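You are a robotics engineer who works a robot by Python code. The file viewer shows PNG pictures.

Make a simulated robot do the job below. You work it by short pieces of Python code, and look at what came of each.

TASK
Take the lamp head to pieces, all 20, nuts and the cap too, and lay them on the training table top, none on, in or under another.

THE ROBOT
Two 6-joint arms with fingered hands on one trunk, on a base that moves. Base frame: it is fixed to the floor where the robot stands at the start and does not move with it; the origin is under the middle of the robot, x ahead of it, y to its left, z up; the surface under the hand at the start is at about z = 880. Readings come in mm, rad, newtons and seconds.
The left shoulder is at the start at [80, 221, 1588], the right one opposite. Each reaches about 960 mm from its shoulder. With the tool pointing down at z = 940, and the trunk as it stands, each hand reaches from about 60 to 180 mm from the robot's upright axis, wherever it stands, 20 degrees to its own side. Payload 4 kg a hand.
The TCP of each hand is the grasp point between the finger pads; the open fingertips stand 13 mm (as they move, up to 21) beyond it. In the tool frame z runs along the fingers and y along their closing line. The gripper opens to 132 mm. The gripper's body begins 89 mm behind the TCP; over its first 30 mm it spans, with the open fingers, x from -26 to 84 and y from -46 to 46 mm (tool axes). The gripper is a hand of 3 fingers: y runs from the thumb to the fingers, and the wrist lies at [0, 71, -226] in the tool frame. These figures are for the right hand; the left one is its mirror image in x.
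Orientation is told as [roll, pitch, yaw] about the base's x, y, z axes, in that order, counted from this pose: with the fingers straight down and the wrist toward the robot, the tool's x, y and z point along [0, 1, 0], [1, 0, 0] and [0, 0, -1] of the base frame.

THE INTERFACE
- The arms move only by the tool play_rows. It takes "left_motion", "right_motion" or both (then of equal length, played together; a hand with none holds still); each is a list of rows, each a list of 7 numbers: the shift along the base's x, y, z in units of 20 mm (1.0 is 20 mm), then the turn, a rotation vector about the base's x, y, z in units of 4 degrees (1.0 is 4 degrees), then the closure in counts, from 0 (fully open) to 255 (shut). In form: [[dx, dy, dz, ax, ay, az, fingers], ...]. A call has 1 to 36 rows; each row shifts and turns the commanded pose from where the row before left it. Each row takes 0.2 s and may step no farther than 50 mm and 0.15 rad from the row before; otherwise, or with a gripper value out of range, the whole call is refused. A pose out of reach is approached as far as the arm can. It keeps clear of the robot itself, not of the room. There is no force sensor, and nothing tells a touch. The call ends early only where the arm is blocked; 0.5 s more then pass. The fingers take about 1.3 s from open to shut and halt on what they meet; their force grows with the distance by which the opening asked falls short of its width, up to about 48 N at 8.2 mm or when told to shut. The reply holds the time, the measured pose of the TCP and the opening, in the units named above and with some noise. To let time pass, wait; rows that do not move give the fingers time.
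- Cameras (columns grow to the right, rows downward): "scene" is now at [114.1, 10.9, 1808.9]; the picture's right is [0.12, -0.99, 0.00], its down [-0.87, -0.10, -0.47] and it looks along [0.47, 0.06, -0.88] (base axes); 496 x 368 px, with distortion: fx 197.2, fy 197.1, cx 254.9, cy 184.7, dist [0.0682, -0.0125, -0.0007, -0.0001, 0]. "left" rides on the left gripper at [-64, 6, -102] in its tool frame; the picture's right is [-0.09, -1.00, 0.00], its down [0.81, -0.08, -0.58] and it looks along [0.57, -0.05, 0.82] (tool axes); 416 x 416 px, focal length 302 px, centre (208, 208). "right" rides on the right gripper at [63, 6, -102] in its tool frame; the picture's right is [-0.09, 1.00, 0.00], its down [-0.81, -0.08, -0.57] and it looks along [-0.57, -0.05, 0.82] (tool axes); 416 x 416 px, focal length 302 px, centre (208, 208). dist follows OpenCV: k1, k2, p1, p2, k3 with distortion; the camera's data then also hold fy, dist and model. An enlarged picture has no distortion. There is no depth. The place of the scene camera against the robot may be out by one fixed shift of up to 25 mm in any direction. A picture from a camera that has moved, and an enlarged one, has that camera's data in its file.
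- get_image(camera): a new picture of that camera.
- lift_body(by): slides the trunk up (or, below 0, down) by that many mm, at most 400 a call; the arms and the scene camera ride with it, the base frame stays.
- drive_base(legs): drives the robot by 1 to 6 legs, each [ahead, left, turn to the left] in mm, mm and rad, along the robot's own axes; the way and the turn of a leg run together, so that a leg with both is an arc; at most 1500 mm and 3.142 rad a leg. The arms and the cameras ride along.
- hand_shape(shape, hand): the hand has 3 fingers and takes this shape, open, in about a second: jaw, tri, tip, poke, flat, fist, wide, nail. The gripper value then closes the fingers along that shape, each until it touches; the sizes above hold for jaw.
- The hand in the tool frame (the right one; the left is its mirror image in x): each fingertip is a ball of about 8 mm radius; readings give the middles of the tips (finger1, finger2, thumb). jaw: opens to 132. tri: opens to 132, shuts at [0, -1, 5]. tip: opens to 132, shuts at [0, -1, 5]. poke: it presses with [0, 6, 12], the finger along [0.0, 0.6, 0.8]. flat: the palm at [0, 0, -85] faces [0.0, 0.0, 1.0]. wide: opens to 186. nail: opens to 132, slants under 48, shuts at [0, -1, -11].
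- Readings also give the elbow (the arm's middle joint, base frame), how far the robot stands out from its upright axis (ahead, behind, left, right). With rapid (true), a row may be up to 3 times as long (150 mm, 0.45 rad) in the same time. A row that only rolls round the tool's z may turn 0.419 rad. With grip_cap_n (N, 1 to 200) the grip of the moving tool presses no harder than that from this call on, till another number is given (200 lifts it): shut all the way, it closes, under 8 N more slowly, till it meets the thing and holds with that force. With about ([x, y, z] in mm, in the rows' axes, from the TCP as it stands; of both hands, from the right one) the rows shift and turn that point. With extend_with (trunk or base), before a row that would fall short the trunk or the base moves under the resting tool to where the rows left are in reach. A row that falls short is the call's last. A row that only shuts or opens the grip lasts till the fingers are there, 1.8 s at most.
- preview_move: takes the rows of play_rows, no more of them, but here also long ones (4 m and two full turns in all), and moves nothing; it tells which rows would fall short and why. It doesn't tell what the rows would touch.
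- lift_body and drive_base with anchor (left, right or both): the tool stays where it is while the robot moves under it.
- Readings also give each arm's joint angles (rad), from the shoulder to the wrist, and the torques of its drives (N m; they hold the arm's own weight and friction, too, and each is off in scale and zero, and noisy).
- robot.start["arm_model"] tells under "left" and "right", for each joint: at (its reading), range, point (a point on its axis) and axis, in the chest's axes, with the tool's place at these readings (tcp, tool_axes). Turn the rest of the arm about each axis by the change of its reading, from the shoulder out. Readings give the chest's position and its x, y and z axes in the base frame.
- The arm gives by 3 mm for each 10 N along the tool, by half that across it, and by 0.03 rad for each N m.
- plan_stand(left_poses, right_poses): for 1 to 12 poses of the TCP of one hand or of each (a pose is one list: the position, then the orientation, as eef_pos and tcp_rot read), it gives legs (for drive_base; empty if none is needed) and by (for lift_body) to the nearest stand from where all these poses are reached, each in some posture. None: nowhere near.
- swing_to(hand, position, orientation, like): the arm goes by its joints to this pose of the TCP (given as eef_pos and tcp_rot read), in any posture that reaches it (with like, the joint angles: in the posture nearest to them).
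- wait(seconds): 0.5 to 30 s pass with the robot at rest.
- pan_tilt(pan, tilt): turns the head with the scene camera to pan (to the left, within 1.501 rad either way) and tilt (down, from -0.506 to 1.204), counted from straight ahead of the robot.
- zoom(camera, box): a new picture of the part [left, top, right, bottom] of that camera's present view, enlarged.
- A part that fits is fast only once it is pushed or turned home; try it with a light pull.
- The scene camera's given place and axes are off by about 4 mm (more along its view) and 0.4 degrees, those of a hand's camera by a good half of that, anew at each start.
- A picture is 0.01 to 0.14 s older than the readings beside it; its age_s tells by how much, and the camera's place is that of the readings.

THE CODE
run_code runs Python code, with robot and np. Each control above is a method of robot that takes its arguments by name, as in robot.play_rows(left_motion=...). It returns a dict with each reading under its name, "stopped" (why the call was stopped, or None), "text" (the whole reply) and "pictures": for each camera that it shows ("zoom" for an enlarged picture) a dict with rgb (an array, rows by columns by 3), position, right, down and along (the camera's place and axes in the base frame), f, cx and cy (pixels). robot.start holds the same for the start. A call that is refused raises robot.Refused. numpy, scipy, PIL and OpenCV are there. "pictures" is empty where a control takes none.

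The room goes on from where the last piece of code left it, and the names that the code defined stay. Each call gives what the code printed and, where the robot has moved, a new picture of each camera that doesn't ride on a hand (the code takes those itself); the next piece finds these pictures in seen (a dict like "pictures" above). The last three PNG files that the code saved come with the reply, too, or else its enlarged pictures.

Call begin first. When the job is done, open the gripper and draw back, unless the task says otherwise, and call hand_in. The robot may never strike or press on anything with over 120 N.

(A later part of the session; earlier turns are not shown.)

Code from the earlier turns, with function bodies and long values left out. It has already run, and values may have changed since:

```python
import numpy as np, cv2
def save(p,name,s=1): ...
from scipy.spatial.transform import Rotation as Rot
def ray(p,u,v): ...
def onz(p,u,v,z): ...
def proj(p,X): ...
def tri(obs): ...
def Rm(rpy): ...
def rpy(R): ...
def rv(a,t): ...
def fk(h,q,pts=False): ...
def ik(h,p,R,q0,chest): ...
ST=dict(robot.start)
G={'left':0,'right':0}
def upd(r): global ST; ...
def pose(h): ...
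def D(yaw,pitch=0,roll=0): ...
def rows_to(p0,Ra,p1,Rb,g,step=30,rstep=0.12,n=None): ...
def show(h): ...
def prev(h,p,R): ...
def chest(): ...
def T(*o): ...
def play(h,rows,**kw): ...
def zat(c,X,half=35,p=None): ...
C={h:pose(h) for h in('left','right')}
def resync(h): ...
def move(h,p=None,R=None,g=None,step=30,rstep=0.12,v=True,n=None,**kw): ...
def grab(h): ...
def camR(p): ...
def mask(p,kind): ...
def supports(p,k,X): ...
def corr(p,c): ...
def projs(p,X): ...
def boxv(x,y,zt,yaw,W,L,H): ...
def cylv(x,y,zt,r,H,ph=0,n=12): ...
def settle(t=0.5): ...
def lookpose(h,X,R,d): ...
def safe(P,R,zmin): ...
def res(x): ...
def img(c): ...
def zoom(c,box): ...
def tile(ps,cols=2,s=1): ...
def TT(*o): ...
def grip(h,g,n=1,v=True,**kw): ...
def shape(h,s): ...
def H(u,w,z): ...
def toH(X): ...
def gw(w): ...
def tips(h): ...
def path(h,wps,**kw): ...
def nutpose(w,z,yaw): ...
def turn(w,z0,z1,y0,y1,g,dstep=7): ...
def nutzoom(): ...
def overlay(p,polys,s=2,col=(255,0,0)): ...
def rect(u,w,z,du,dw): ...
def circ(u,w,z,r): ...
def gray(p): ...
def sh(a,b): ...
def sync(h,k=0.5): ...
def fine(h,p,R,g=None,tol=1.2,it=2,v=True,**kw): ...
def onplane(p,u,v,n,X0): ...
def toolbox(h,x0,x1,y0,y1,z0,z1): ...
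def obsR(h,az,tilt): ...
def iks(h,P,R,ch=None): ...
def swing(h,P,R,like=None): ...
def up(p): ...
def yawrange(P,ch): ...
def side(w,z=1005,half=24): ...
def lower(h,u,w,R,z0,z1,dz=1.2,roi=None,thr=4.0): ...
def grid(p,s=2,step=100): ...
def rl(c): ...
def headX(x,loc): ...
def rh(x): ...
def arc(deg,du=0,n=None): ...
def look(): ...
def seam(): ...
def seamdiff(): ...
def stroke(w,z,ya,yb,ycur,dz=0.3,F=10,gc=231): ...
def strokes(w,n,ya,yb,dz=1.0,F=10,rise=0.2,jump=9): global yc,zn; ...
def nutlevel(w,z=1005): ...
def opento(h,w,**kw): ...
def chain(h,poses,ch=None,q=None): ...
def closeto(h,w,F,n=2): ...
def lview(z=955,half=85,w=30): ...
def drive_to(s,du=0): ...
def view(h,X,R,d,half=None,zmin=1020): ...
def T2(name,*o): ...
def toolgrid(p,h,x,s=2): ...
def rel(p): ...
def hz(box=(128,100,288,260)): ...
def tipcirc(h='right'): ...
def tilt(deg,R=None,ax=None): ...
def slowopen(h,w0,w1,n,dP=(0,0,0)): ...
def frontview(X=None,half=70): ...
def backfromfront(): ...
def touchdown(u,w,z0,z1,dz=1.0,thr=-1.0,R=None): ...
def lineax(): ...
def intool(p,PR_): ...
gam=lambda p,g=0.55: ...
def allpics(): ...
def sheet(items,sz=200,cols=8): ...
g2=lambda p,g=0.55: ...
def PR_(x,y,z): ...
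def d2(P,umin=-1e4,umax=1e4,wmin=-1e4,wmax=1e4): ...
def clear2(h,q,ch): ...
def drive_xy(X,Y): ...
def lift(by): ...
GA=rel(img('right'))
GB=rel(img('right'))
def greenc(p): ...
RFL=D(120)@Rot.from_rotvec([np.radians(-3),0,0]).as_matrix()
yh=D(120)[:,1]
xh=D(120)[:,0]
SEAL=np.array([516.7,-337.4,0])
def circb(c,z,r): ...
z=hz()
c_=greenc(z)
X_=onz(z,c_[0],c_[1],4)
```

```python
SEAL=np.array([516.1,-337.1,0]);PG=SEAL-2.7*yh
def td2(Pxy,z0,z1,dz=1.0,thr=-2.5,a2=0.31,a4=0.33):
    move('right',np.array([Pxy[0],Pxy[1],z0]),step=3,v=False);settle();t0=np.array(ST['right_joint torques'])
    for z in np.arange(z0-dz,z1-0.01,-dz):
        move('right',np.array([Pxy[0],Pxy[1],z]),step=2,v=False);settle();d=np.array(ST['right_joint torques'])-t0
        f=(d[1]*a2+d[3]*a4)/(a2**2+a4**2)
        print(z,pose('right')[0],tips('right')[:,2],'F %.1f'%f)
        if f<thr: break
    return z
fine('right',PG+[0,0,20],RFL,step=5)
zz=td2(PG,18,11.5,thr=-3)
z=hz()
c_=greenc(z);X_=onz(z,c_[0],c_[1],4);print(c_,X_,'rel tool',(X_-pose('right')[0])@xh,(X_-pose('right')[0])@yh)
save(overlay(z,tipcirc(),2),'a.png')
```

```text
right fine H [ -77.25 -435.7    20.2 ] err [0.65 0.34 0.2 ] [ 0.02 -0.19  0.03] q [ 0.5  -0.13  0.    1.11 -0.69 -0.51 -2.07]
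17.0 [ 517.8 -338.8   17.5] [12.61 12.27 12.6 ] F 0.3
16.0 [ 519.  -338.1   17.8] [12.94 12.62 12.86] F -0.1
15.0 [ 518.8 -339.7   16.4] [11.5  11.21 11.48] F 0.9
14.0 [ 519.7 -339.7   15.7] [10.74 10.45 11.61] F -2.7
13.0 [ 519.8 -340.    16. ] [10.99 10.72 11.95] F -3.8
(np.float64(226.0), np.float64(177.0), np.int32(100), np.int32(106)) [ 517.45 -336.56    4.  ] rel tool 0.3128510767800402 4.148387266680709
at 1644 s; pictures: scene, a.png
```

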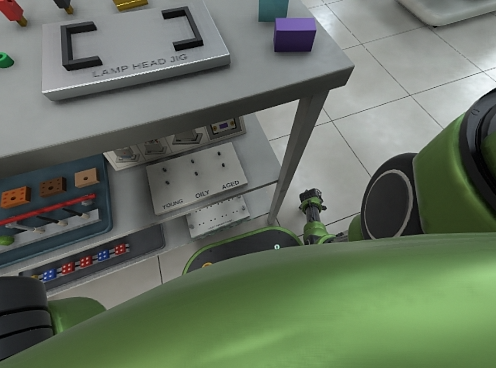

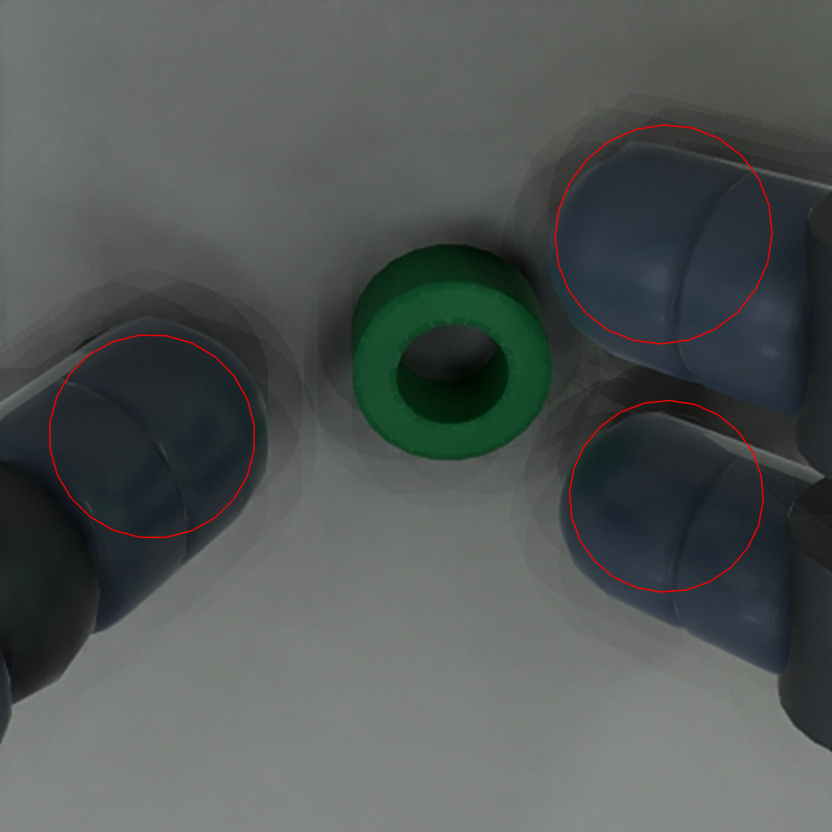

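```python
move('right',PG+[0,0,16],step=3,v=False)
PG=PG+1.6*xh+0.8*yh
move('right',PG+[0,0,16],step=3,v=False)
move('right',PG+[0,0,12.8],step=1.5,v=False);settle()
h0=hz();print(greenc(h0))
closeto('right',11,3)
move('right',PG+[0,0,12.3],v=False)
closeto('right',4,4)
h1=hz();print(greenc(h1))
move('right',PG+[0,0,20],step=2,v=False);settle()
h2=hz();print(greenc(h2),ST['right_width'],ST['right_fingertips'],pose('right')[0])
settle(15)
h3=hz();print(greenc(h3),ST['right_width'],ST['right_fingertips'])
save(tile([g2(h0,0.7),g2(h1,0.7),g2(h2,0.7),g2(h3,0.7)]),'a.png')
```

```text
(np.float64(223.5), np.float64(192.0), np.int32(99), np.int32(102))
closed w 10.0 span-16 11.7 [[11.6, 14.0, 4.9], [-11.6, 12.8, 5.1], [0.3, -14.3, 4.3]]
closed w 10.1 span-16 7.5 [[11.6, 11.2, 3.9], [-11.9, 10.2, 4.5], [0.2, -12.8, 2.5]]
(np.float64(216.0), np.float64(189.5), np.int32(96), np.int32(103))
(np.float64(223.5), np.float64(202.5), np.int32(57), np.int32(35)) 3.9 [[11.9, 9.1, 5.1], [-12.4, 8.6, 5.1], [0.7, -9.9, 4.1]] [ 516.6 -339.8   20.9]
(np.float64(220.0), np.float64(201.5), np.int32(66), np.int32(39)) 4.1 [[11.9, 10.5, 4.9], [-11.8, 9.8, 4.5], [0.3, -10.5, 3.4]]
at 1667 s; pictures: scene, a.png
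```

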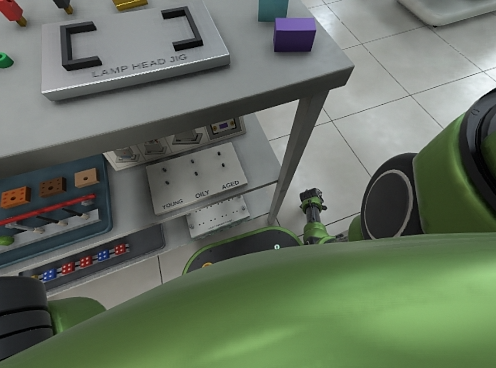

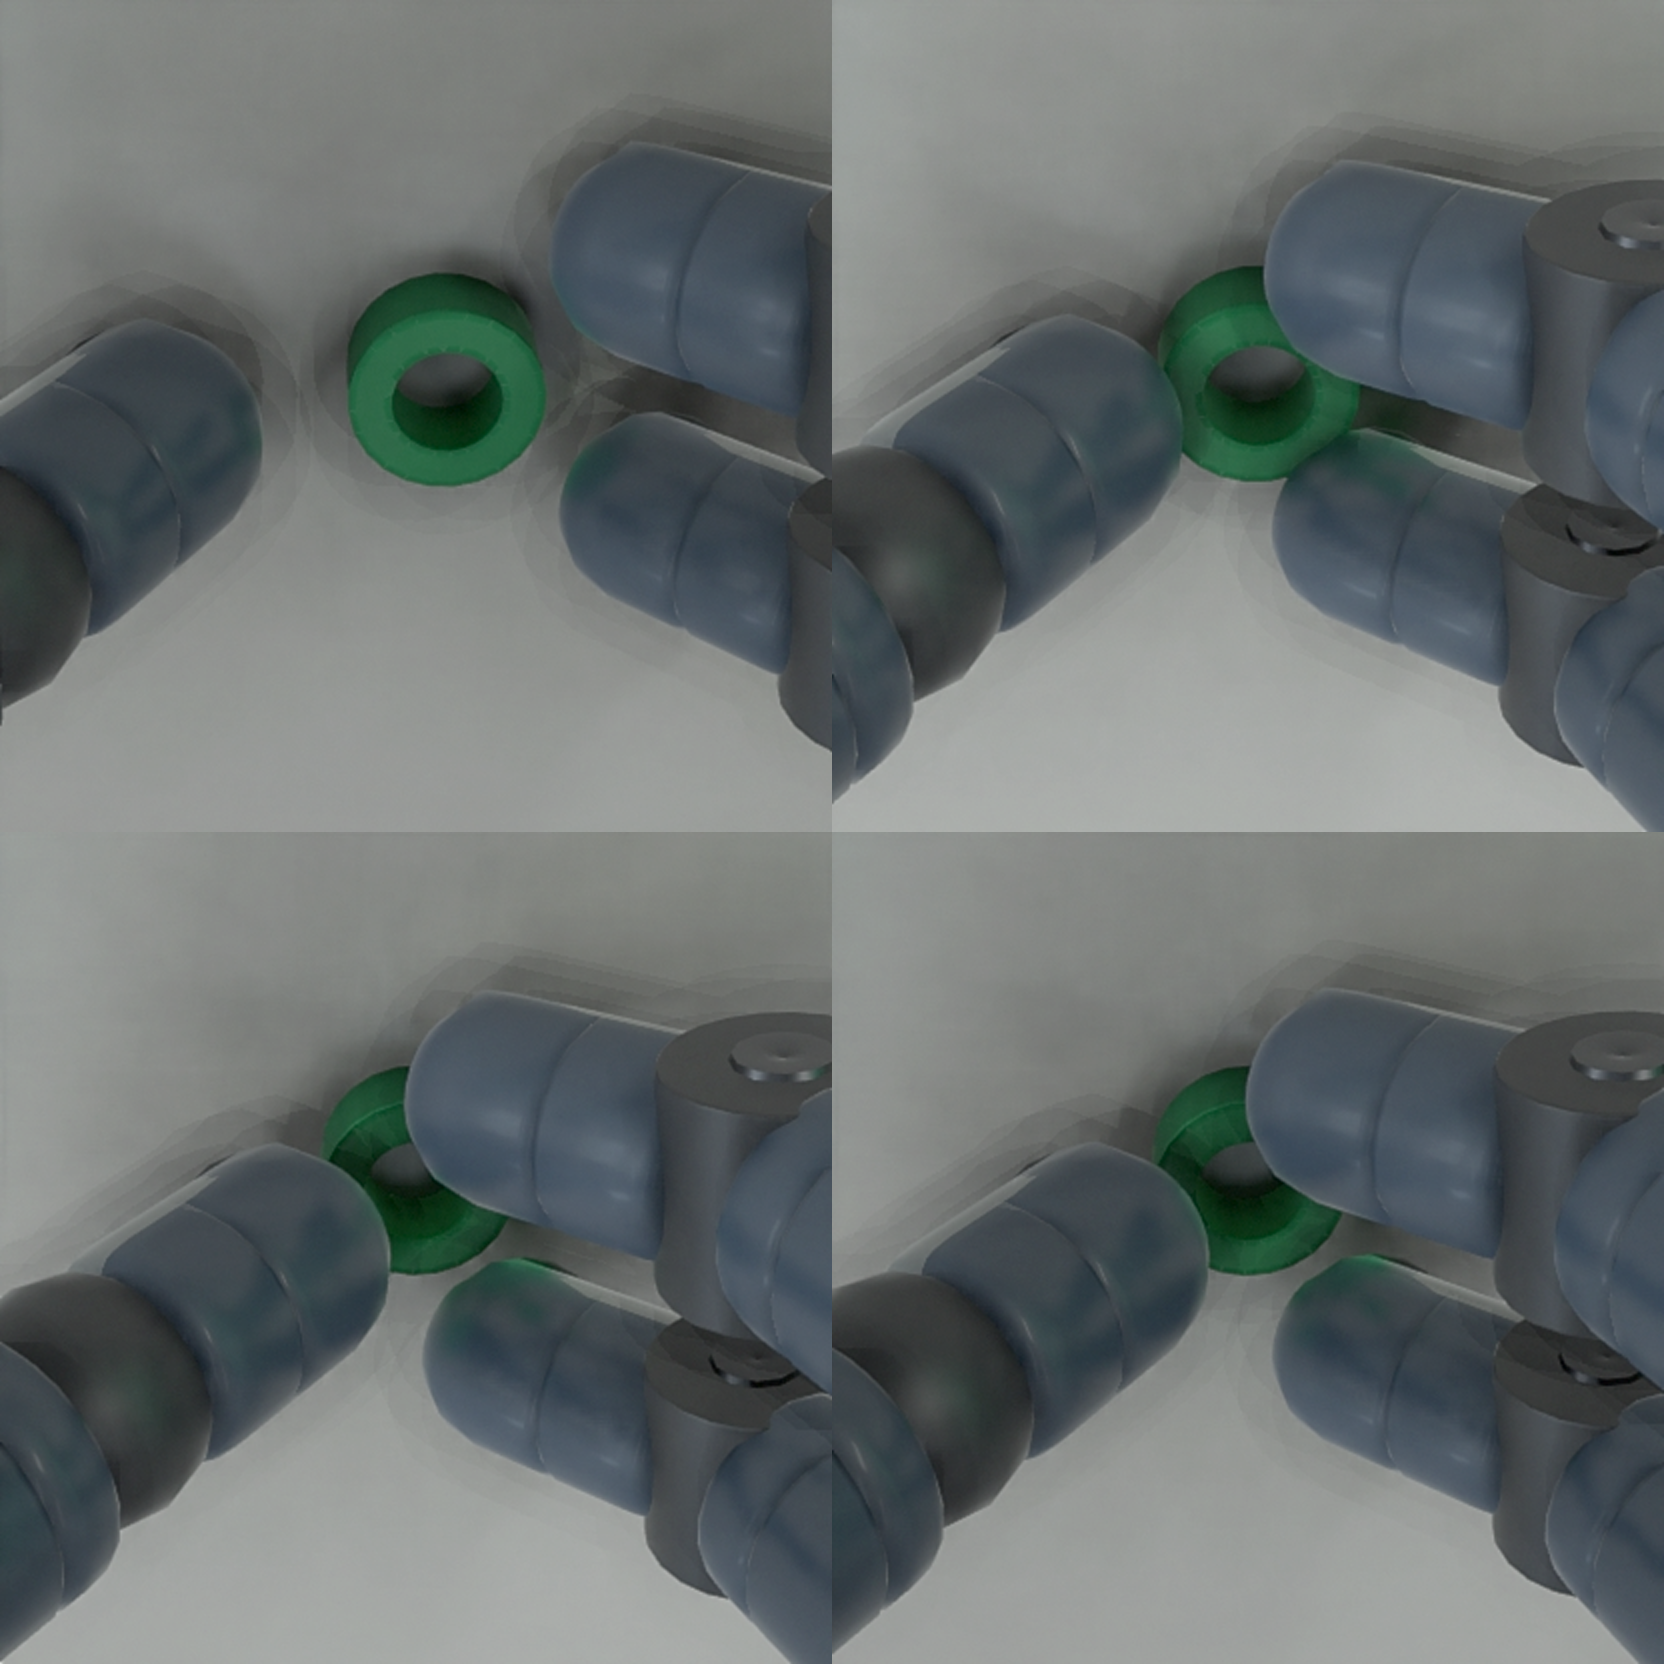

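```python
opento('right',24,grip_cap_n=15)
move('right',PG+[0,0,45],D(120),step=10,v=False)
shape('right','nail');opento('right',26,grip_cap_n=20)
def locate(zc=4):
    z=hz();c_=greenc(z);X_=onz(z,c_[0],c_[1],zc);P_=pose('right')[0]
    print('seal',c_,X_,'rel tool x %.1f y %.1f'%((X_-P_)@xh,(X_-P_)@yh));return z,X_
fine('right',PG+[0,0,14],D(120),step=8)
z,X_=locate()
SEAL=X_*[1,1,0];PG=SEAL-2.5*yh
fine('right',PG+[0,0,5],D(120),step=4)
zz=td2(PG,3,-4.5,thr=-2.0)
z,X_=locate()
save(overlay(z,tipcirc(),2),'a.png');print(ST['right_fingertips'])
```

```text
open 24.0
open 24.8
right fine H [ -79.57 -435.95   13.5 ] err [ 0.14  0.05 -0.5 ] [-0.14  0.12 -0.19] q [ 0.48 -0.13  0.    1.07 -0.86 -0.48 -1.89]
seal (np.float64(207.5), np.float64(199.0), np.int32(101), np.int32(106)) [ 517.35 -338.31    4.  ] rel tool x -1.9 y 0.3
right fine H [ -75.38 -436.13    6.5 ] err [1.4  1.07 1.5 ] [-0.14  0.12 -0.08] q [ 0.47 -0.11  0.    1.02 -0.91 -0.46 -1.83]
2.0 [ 518.5 -339.5    1.1] [11.52 12.04 13.42] F -0.7
1.0 [ 519.1 -339.5    0.6] [11.02 11.54 12.92] F -0.9
0.0 [ 518.2 -339.9   -0.8] [ 9.62 10.14 11.52] F -0.2
-1.0 [ 518.1 -340.3   -1.7] [ 8.63  9.16 10.71] F -1.5
-2.0 [ 518.4 -340.6   -1.5] [ 8.81  9.43 10.48] F -0.8
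-3.0 [ 518.4 -340.6   -1.9] [ 8.35  9.   10.13] F -2.4
seal (np.float64(225.0), np.float64(235.5), np.int32(114), np.int32(119)) [ 516.54 -338.19    4.  ] rel tool x 0.4 y 3.0
[[12.4, 20.6, -10.4], [-11.7, 20.8, -11.0], [0.1, -21.0, -11.9]]
at 1687 s; pictures: scene, a.png
```

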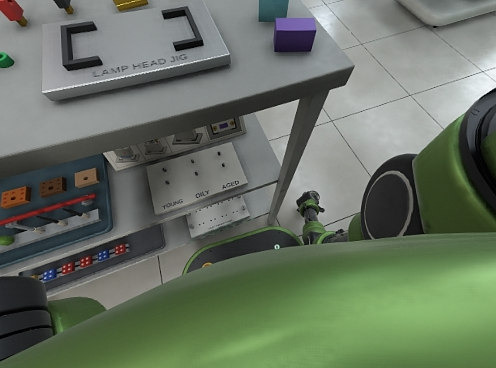

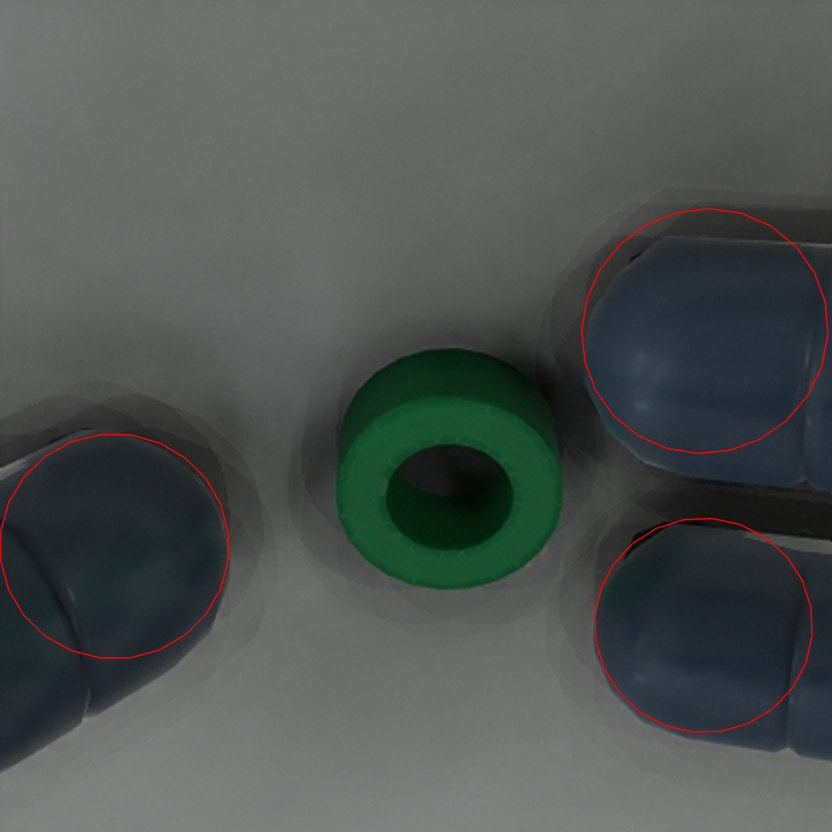

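```python
closeto('right',3,5)
h1=hz();print(greenc(h1),tips('right')[:,2])
move('right',PG+[0,0,5],step=8,v=False);settle()
h2=hz();print(greenc(h2),ST['right_width'],ST['right_fingertips'],pose('right')[0])
settle(10)
h3=hz();print(greenc(h3),ST['right_width'],ST['right_fingertips'])
save(tile([g2(h1,0.7),g2(h2,0.7),g2(h3,0.7)],3),'a.png',0.7)
```

```text
closed w 8.1 span-16 7.6 [[11.5, 9.8, -10.8], [-12.7, 9.8, -11.1], [0.3, -13.8, -12.8]]
(np.float64(212.5), np.float64(251.0), np.int32(109), np.int32(116)) [ 8.5   8.92 10.65]
(np.float64(224.0), np.float64(248.0), np.int32(136), np.int32(120)) 8.0 [[11.5, 9.8, -10.8], [-12.7, 9.8, -11.1], [0.3, -13.8, -12.8]] [ 517.6 -339.2    3.9]
(np.float64(226.0), np.float64(247.0), np.int32(134), np.int32(120)) 6.8 [[11.5, 9.8, -10.8], [-12.7, 9.8, -11.1], [0.4, -12.9, -12.5]]
at 1700 s; pictures: scene, a.png
```

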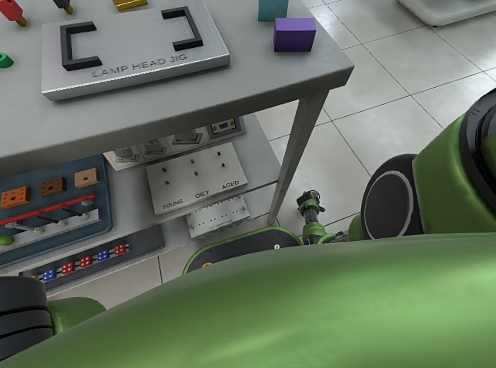

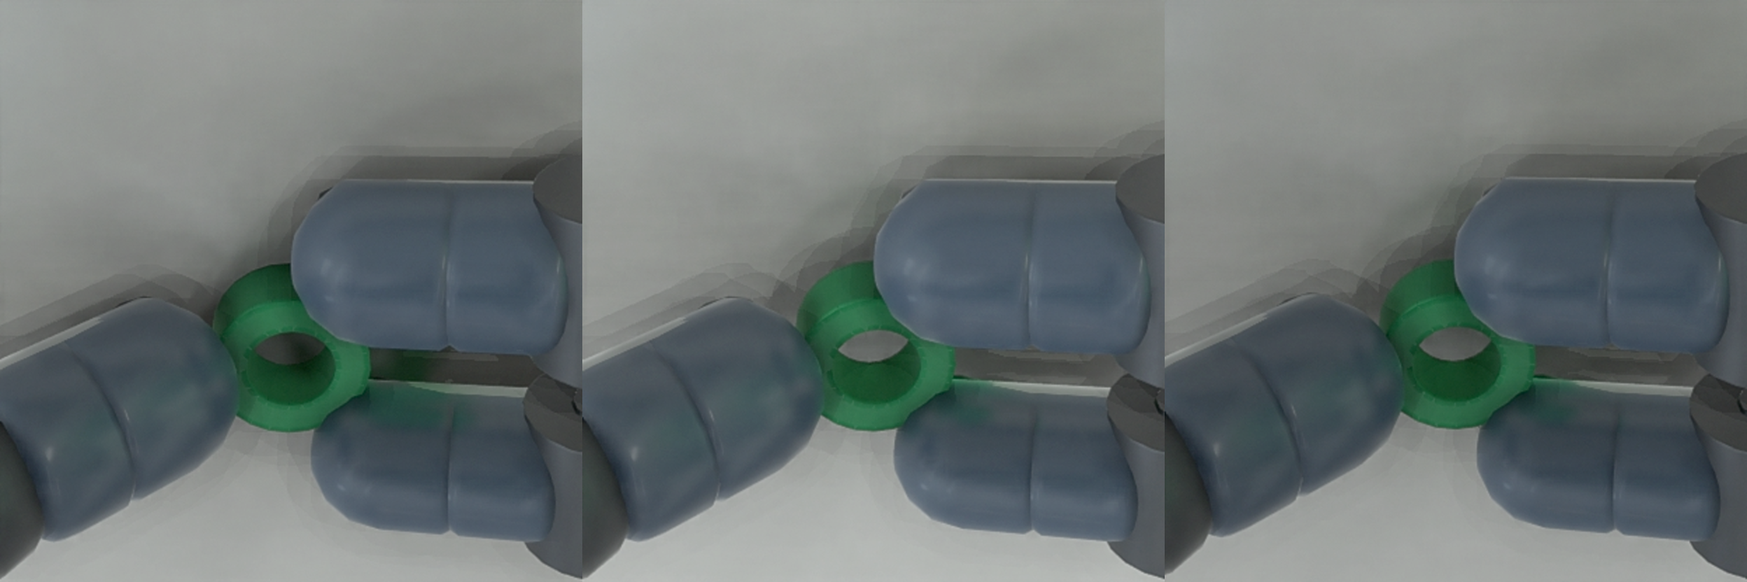

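```python
def shiftof(a,b,box):
    x0,y0,x1,y1=box
    A=cv2.cvtColor(a['rgb'],cv2.COLOR_RGB2GRAY).astype(np.float32);B=cv2.cvtColor(b['rgb'],cv2.COLOR_RGB2GRAY).astype(np.float32)
    r=cv2.matchTemplate(B[y0-10:y1+10,x0-10:x1+10],A[y0:y1,x0:x1],cv2.TM_CCOEFF_NORMED);_,m,_,loc=cv2.minMaxLoc(r)
    i,j=loc;dx=dy=0
    if 0<i<20 and 0<j<20:
        dx=0.5*(r[j,i-1]-r[j,i+1])/(r[j,i-1]-2*r[j,i]+r[j,i+1]);dy=0.5*(r[j-1,i]-r[j+1,i])/(r[j-1,i]-2*r[j,i]+r[j+1,i])
    return round(float(i-10+dx),2),round(float(j-10+dy),2),round(m,2)
BX={'hole':(178,232,238,268),'thumb':(70,215,150,300),'f1':(215,135,330,200),'f2':(235,310,330,385)}
hs=[h2,h3]
for i in range(3):
    settle(10);hs.append(hz());print(ST['right_width'],ST['right_fingertips'])
for b in hs[1:]: print({k:shiftof(h2,b,v) for k,v in BX.items()})
save(tile([g2(hs[0],0.7),g2(hs[-1],0.7)]),'a.png')
```

```text
6.2 [[11.5, 9.8, -10.8], [-12.7, 9.8, -11.1], [0.4, -12.9, -12.5]]
6.2 [[11.5, 9.8, -10.8], [-12.7, 9.8, -11.1], [0.2, -12.4, -13.2]]
6.2 [[11.5, 9.8, -10.8], [-12.7, 9.8, -11.1], [0.2, -12.4, -13.2]]
{'hole': (0.08, -0.85, 0.95), 'thumb': (-0.46, -3.04, 0.97), 'f1': (-1.8, -0.79, 0.96), 'f2': (-0.14, -0.61, 1.0)}
{'hole': (0.06, -2.76, 0.96), 'thumb': (2.08, -2.95, 0.97), 'f1': (-0.86, -1.0, 0.97), 'f2': (-1.61, -3.03, 1.0)}
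{'hole': (0.36, -2.1, 0.96), 'thumb': (2.45, -2.79, 0.97), 'f1': (-0.83, -0.97, 0.96), 'f2': (-0.1, -2.07, 1.0)}
{'hole': (0.37, -2.11, 0.96), 'thumb': (2.47, -2.79, 0.97), 'f1': (-0.85, -1.0, 0.97), 'f2': (-0.11, -2.07, 1.0)}
at 1730 s; pictures: scene, a.png
```

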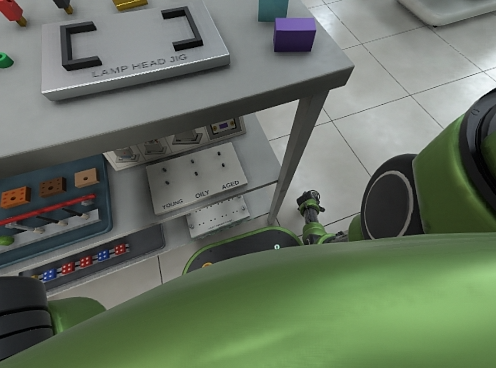

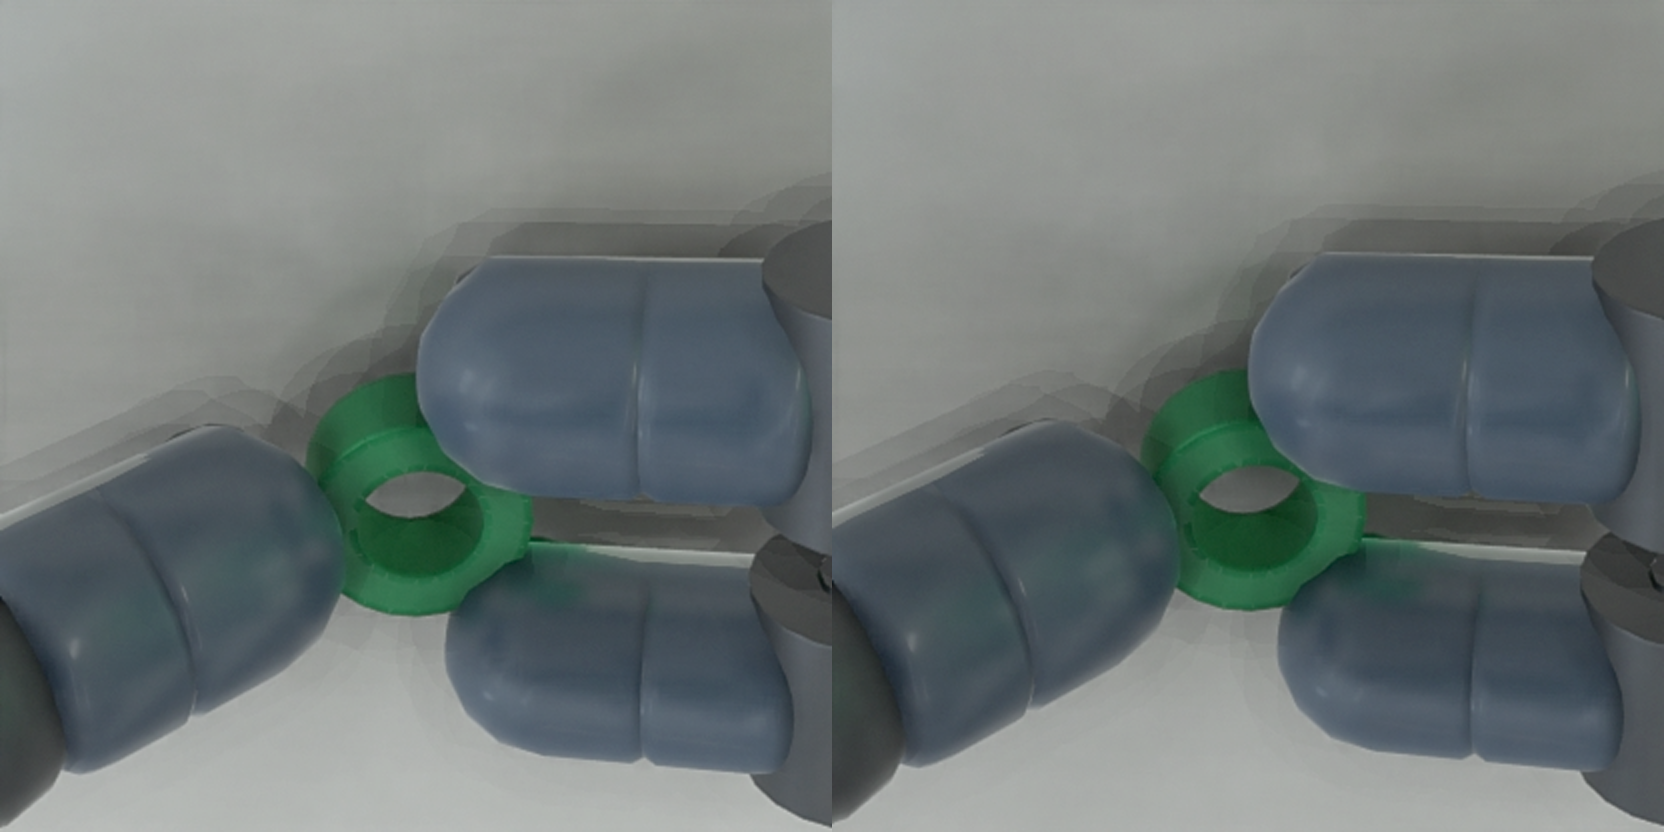

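```python
P_=C['right'][0].copy();R_=C['right'][1];g_=G['right']
wps=[]
for k in range(3):
    for d_ in (25*xh,-25*xh,25*yh,-25*yh,np.array([0,0,12.]),np.zeros(3)):
        wps.append((P_+d_,R_,g_,2))
path('right',wps);settle()
h4=hz();print(ST['right_width'],ST['right_fingertips'],{k:shiftof(hs[-1],h4,v) for k,v in BX.items()})
path('right',wps);settle()
h5=hz();print(ST['right_width'],ST['right_fingertips'],{k:shiftof(hs[-1],h5,v) for k,v in BX.items()})
save(tile([g2(h4,0.7),g2(h5,0.7)]),'a.png')
```

```text
6.1 [[11.5, 9.8, -10.8], [-12.7, 9.8, -11.1], [0.2, -12.4, -13.2]] {'hole': (-0.34, -0.37, 0.97), 'thumb': (0.06, 0.03, 0.99), 'f1': (-0.08, -0.03, 0.98), 'f2': (-0.51, -0.01, 1.0)}
6.1 [[11.5, 9.8, -10.8], [-12.7, 9.8, -11.1], [0.2, -12.4, -13.2]] {'hole': (-1.4, -0.55, 0.93), 'thumb': (0.1, 0.08, 0.96), 'f1': (-0.17, -0.17, 0.95), 'f2': (-1.05, 0.15, 1.0)}
at 1747 s; pictures: scene, a.png
```

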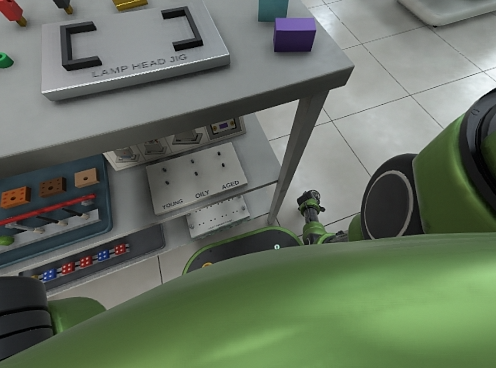

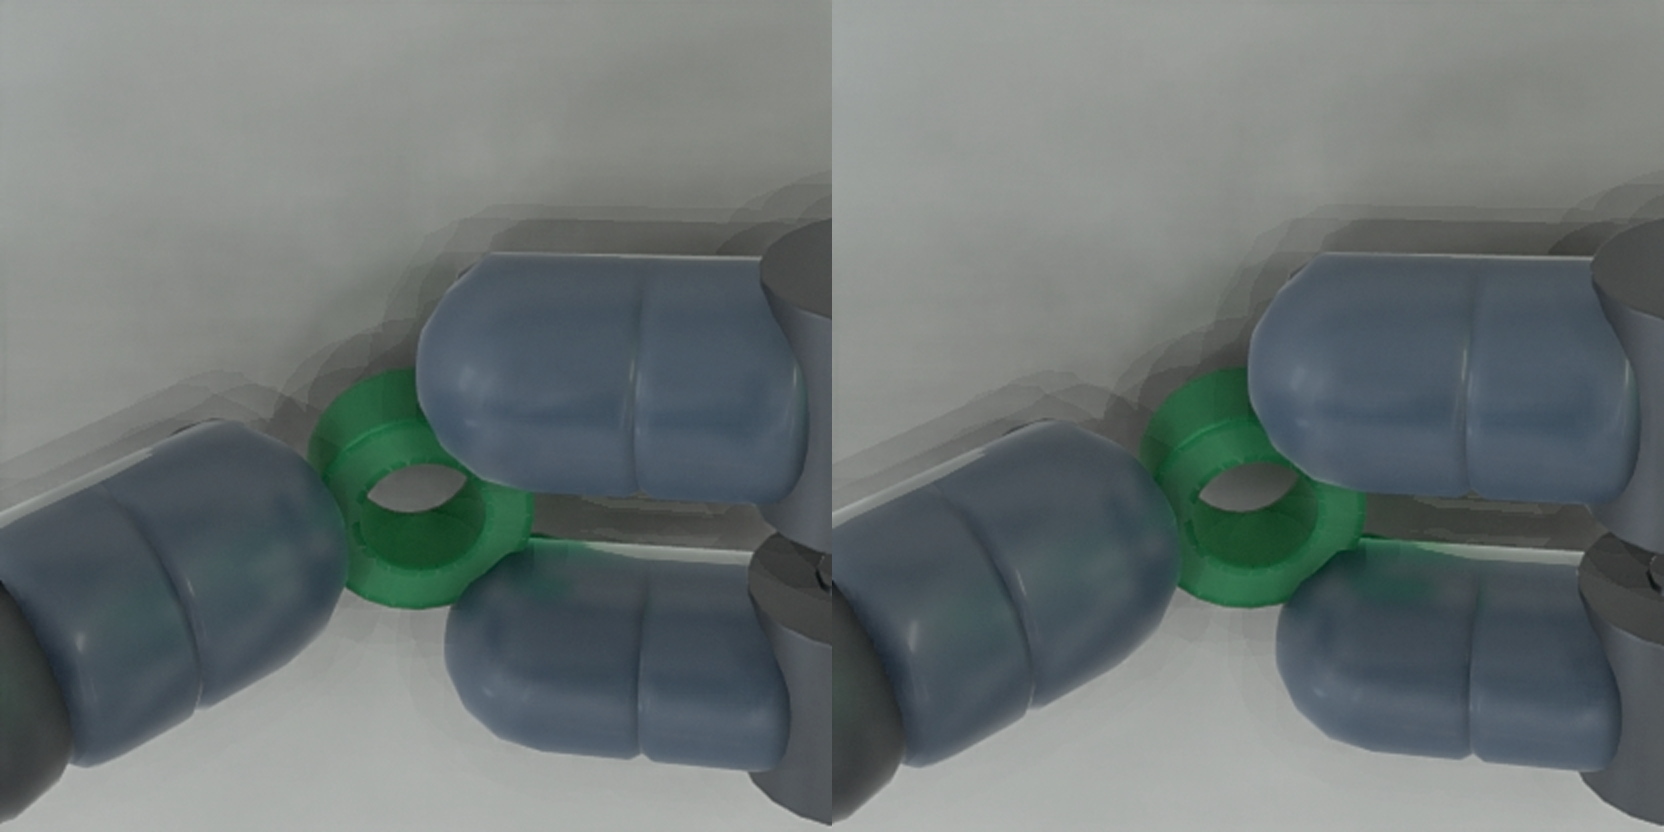

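```python
hh=[]
for i in range(5):
    path('right',wps);settle()
    b=hz();hh.append(b);print(ST['time_s'],ST['right_width'],ST['right_fingertips'],{k:shiftof(hs[-1],b,v) for k,v in BX.items()})
    if ST['right_width']<4: break
save(tile([g2(hh[0],0.7),g2(hh[-1],0.7)]),'a.png')
```

```text
1754.8 6.1 [[11.5, 9.8, -10.8], [-12.7, 9.8, -11.1], [0.2, -12.4, -13.2]] {'hole': (-1.83, -0.99, 0.95), 'thumb': (0.41, 0.22, 0.98), 'f1': (-0.26, -0.14, 0.97), 'f2': (-1.59, 0.12, 1.0)}
1763.1 6.1 [[11.5, 9.8, -10.8], [-12.7, 9.8, -11.1], [0.2, -12.4, -13.2]] {'hole': (-2.91, -1.17, 0.92), 'thumb': (0.7, 0.16, 0.98), 'f1': (-0.6, 0.49, 0.96), 'f2': (-2.11, 0.32, 1.0)}
1771.3 6.1 [[11.5, 9.8, -10.8], [-12.7, 9.8, -11.1], [0.2, -12.4, -13.2]] {'hole': (-5.01, -1.01, 0.9), 'thumb': (0.62, 0.09, 0.97), 'f1': (-2.08, 1.07, 0.97), 'f2': (-2.01, 0.7, 1.0)}
1779.6 6.2 [[11.5, 9.8, -10.8], [-12.7, 9.8, -11.1], [-0.2, -13.2, -11.4]] {'hole': (-4.51, -1.82, 0.93), 'thumb': (-0.99, -1.11, 0.98), 'f1': (-1.81, 0.16, 0.97), 'f2': (-3.25, 1.18, 1.0)}
1787.8 6.1 [[10.7, 10.3, -10.0], [-12.7, 9.8, -11.1], [-0.2, -13.2, -11.4]] {'hole': (-5.74, -2.06, 0.87), 'thumb': (0.63, -0.32, 0.97), 'f1': (-1.75, 0.14, 0.97), 'f2': (-2.15, 0.72, 1.0)}
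at 1788 s; pictures: scene, a.png
```

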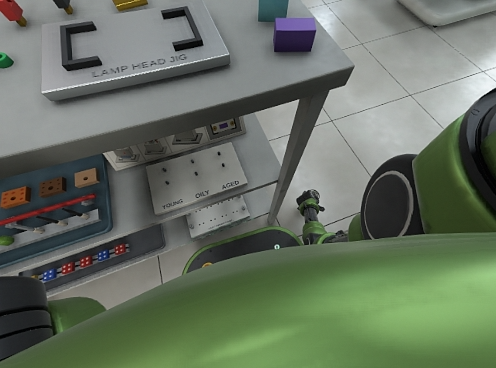

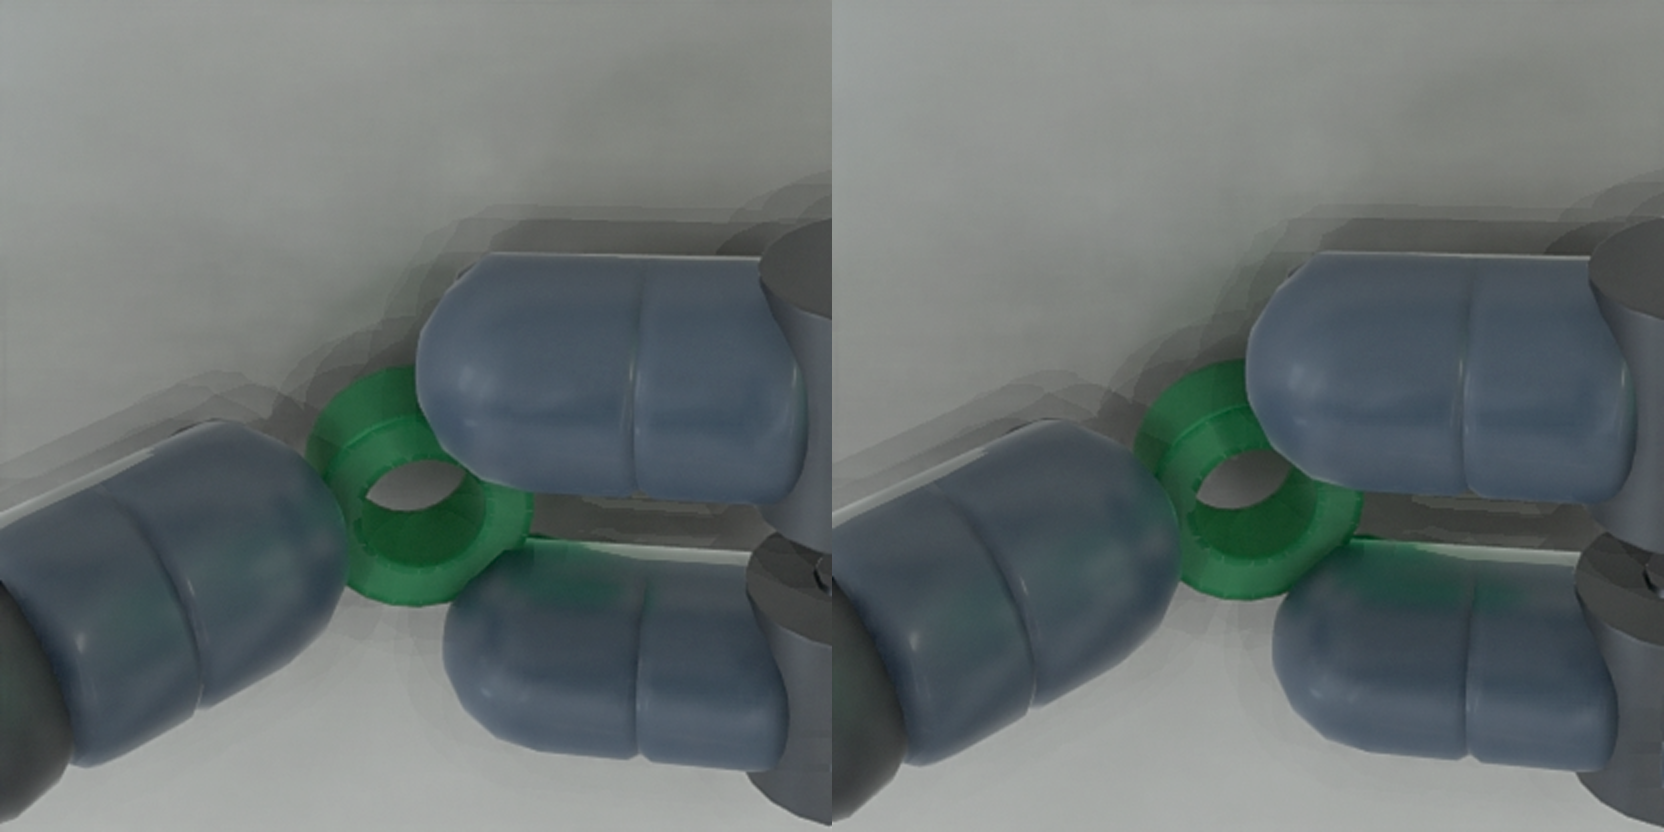

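```python
chH=chest().copy();chH[2]=1467
CARRY=[(np.array([522.,-342,750]),120),(np.array([552.,-360,850]),120),(np.array([640.,-370,905]),125),(H(230,-330,905),140),(H(250,-165,903),150),(H(250,-165,876),150)]
q=np.array(ST['right_joint angles']);prev=(np.array([517.,-340,625]),120)
for P_,yw in CARRY:
    for s_ in(0.5,1):
        Pm_=prev[0]+(P_-prev[0])*s_;ym=prev[1]+(yw-prev[1])*s_
        q,e_=ik('right',Pm_,D(ym),q,chH);c_,Pp=clear2('right',q,chH)
        print(toH(Pm_).round(),q,'OK' if e_<1e-3 else 'FAIL',{k:v[0] for k,v in c_.items() if k in('el','fo','ha','fi')},min(v[1] for v in c_.values()),'elbow z %.0f wrist z %.0f'%(Pp[3][2],Pp[5][2]))
    prev=(P_,yw)
zz=td2(PG,2,-3.5,thr=-2.0)
slowopen('right',3,16,4);opento('right',24,grip_cap_n=12)
move('right',PG+[0,0,4],step=3,v=False);settle()
z,X_=locate();save(g2(z,0.7),'a.png')
```

```text
[ -76. -438.  688.] [ 0.48 -0.22  0.    1.35 -0.65 -0.62 -2.13] OK {'el': 170, 'fo': 50, 'ha': 72, 'fi': 151} 62 elbow z 1093 wrist z 913
[ -74. -439.  750.] [ 0.48 -0.29  0.    1.61 -0.52 -0.78 -2.3 ] OK {'el': 192, 'fo': 50, 'ha': 73, 'fi': 152} 62 elbow z 1097 wrist z 976
[ -59. -449.  800.] [ 0.48 -0.28  0.    1.75 -0.46 -0.91 -2.4 ] OK {'el': 189, 'fo': 50, 'ha': 83, 'fi': 162} 62 elbow z 1096 wrist z 1026
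[ -45. -459.  850.] [ 0.48 -0.25  0.    1.88 -0.41 -1.05 -2.48] OK {'el': 180, 'fo': 51, 'ha': 93, 'fi': 172} 62 elbow z 1095 wrist z 1076
[  -1. -467.  878.] [ 0.44 -0.15  0.    1.86 -0.39 -1.13 -2.52] OK {'el': 147, 'fo': 44, 'ha': 103, 'fi': 180} 62 elbow z 1091 wrist z 1103
[  42. -475.  905.] [ 0.41 -0.03  0.    1.83 -0.37 -1.2  -2.56] OK {'el': 109, 'fo': 37, 'ha': 112, 'fi': 188} 62 elbow z 1091 wrist z 1131
[ 136. -402.  905.] [ 0.17  0.12  0.    1.65 -0.43 -1.22 -2.45] OK {'el': 53, 'fo': -8, 'ha': 45, 'fi': 115} 62 elbow z 1100 wrist z 1131
[ 230. -330.  905.] [ 0.    0.33  0.    1.37 -0.47 -1.17 -2.38] OK {'el': -24, 'fo': -43, 'ha': -21, 'fi': 43} 62 elbow z 1125 wrist z 1131
[ 240. -248.  904.] [-0.15  0.35  0.    1.34 -0.5  -1.19 -2.31] OK {'el': -31, 'fo': -52, 'ha': -50, 'fi': -35} 62 elbow z 1128 wrist z 1130
[ 250. -165.  903.] [-0.3   0.4   0.    1.25 -0.53 -1.19 -2.24] OK {'el': -45, 'fo': -52, 'ha': -50, 'fi': -35} 62 elbow z 1138 wrist z 1129
[ 250. -165.  890.] [-0.3   0.4   0.    1.21 -0.54 -1.15 -2.21] OK {'el': -46, 'fo': -52, 'ha': -50, 'fi': -35} 62 elbow z 1138 wrist z 1115
[ 250. -165.  876.] [-0.3   0.41  0.    1.16 -0.55 -1.12 -2.19] OK {'el': -47, 'fo': -52, 'ha': -50, 'fi': -35} 62 elbow z 1139 wrist z 1102
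1.0 [ 522.3 -340.2   -0.1] [10.58 11.04 12.89] F -1.2
0.0 [ 522.1 -339.8   -1.3] [ 9.38  9.84 11.89] F -1.1
-1.0 [ 523.  -339.6   -1.2] [ 9.48  9.94 11.99] F -1.4
-2.0 [ 522.9 -339.6   -1.4] [ 8.68  9.73 11.8 ] F -4.3
open 25.6
seal (np.float64(214.5), np.float64(227.5), np.int32(109), np.int32(113)) [ 524.33 -338.08    4.  ] rel tool x -1.7 y 1.3
at 1798 s; pictures: scene, a.png
```

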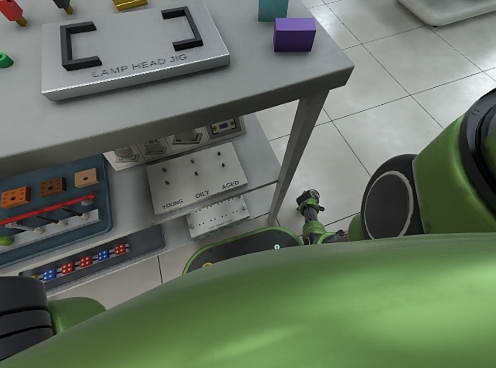

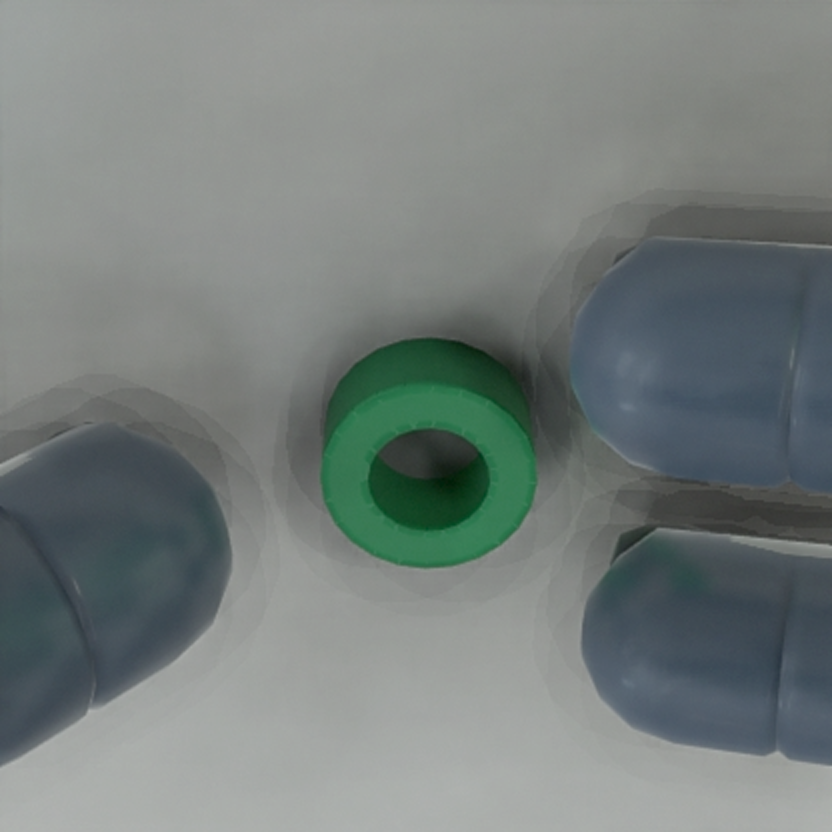

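```python
RN=D(120)@Rot.from_rotvec([np.radians(-1.5),0,0]).as_matrix()
Rc=C['right'][1]@Rot.from_rotvec([np.radians(-1.5),0,0]).as_matrix()
move('right',PG+[0,0,3],Rc,v=False)
opento('right',17,grip_cap_n=8)
zz=td2(PG,2,-4.0,thr=-2.5)
closeto('right',3,5)
k1=hz();print(tips('right')[:,2])
move('right',PG+[0,0,5.5],step=8.5,v=False);settle()
k2=hz();print(ST['right_width'],ST['right_fingertips'],'vs first grip',{k:shiftof(h2,k2,v) for k,v in BX.items()})
P_=C['right'][0].copy();R_=C['right'][1];g_=G['right']
wps=[(P_+d_,R_,g_,2) for k in range(2) for d_ in (25*xh,-25*xh,25*yh,-25*yh,np.array([0,0,12.]),np.zeros(3))]
path('right',wps);settle()
k3=hz();print(ST['right_width'],ST['right_fingertips'],{k:shiftof(k2,k3,v) for k,v in BX.items()})
save(tile([g2(h2,0.7),g2(k2,0.7),g2(k3,0.7)],3),'a.png',0.7)
```

```text
open 17.3
1.0 [ 522.7 -340.8    0.3] [11.47 11.62 12.46] F -0.8
0.0 [ 521.8 -339.9   -1.6] [ 9.57  9.72 10.56] F -2.0
-1.0 [ 521.6 -340.2   -1.7] [9.44 9.59 9.49] F -4.4
closed w 6.7 span-16 6.6 [[11.6, 10.8, -11.1], [-12.0, 10.7, -10.4], [-0.3, -11.8, -13.1]]
[8.47 7.76 9.9 ]
6.4 [[11.6, 10.8, -11.1], [-12.0, 10.7, -10.4], [-0.3, -11.8, -13.1]] vs first grip {'hole': (5.77, -1.92, 0.86), 'thumb': (9.17, -3.11, 0.95), 'f1': (0.22, -0.71, 0.96), 'f2': (7.87, -3.09, 0.99)}
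5.5 [[11.6, 10.8, -11.1], [-12.0, 10.7, -10.4], [-0.5, -12.0, -11.7]] {'hole': (-1.29, -1.45, 0.89), 'thumb': (-1.67, -2.79, 0.98), 'f1': (-1.05, 0.04, 0.98), 'f2': (-1.69, 0.54, 1.0)}
at 1812 s; pictures: scene, a.png
```

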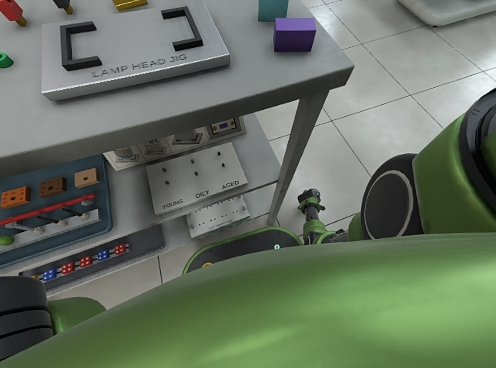

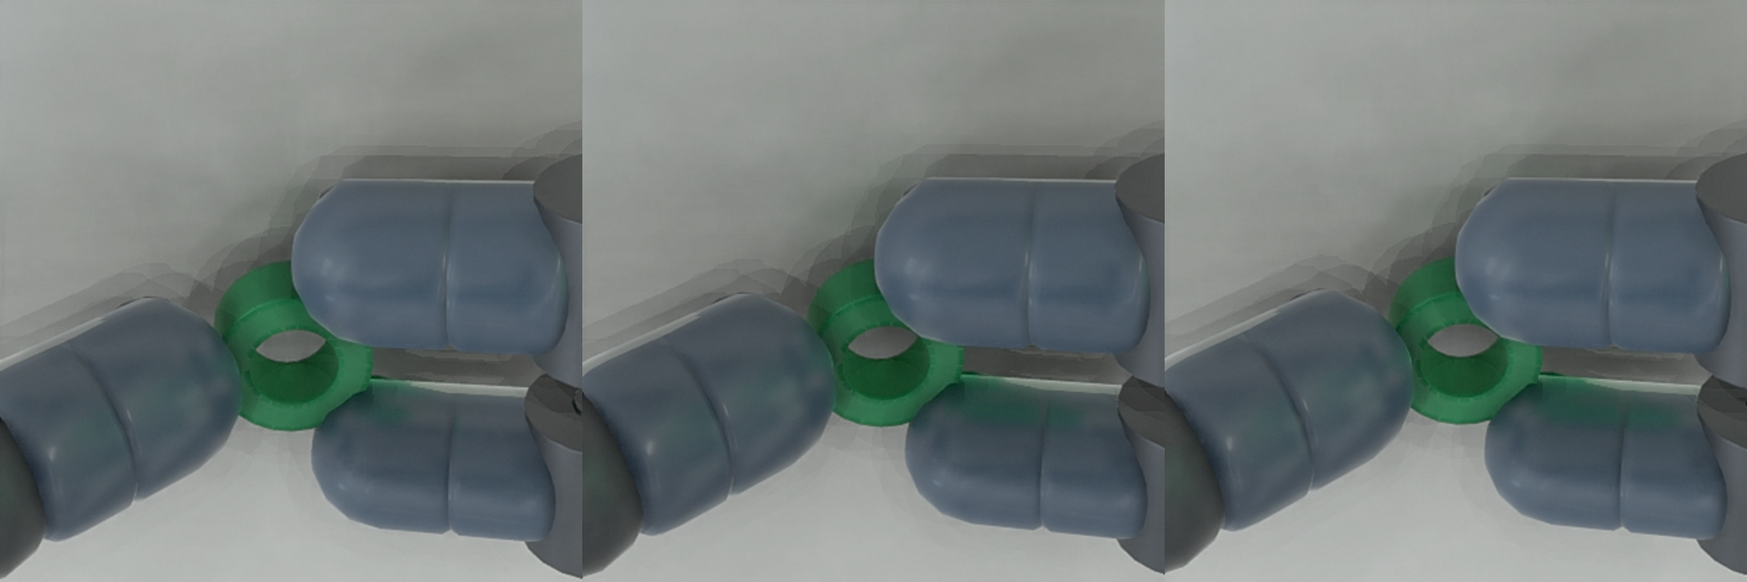

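```python
move('right',C['right'][0]+[0,0,25],step=12,v=False)
ks=[]
for by in(300,320):
    r_=lift(by)
    b=hz();ks.append(b);print(ST['right_width'],{k:shiftof(k3,b,v) for k,v in BX.items()})
    if r_['stopped'] or ST['right_width']<4.2: break
save(tile([g2(k,0.7) for k in ks]),'a.png',0.8)
```

```text
lift None 296.79999999999995 [ 187.4   56.4 1143.3] R [ 523.6 -340.6  329.2] L [316.6 635.7 761.7] [0.59, 3.27, 2.66, 5.27, 0.17, 0.21, 0.92]
5.8 {'hole': (-1.02, -0.22, 0.88), 'thumb': (-6.73, -1.52, 0.78), 'f1': (10.0, 2.0, 0.62), 'f2': (-0.38, 1.02, 0.97)}
lift None 322.29999999999995 [ 187.5   56.3 1465.6] R [ 523.8 -340.5  650.4] L [ 316.6  635.6 1082.9] [0.68, 3.4, 2.4, 5.27, 0.09, 0.18, 0.95]
5.1 {'hole': (-1.01, -2.06, 0.83), 'thumb': (-1.94, -1.63, 0.78), 'f1': (-2.07, -0.33, 0.62), 'f2': (-0.34, -1.05, 0.98)}
at 1823 s; pictures: scene, a.png
```

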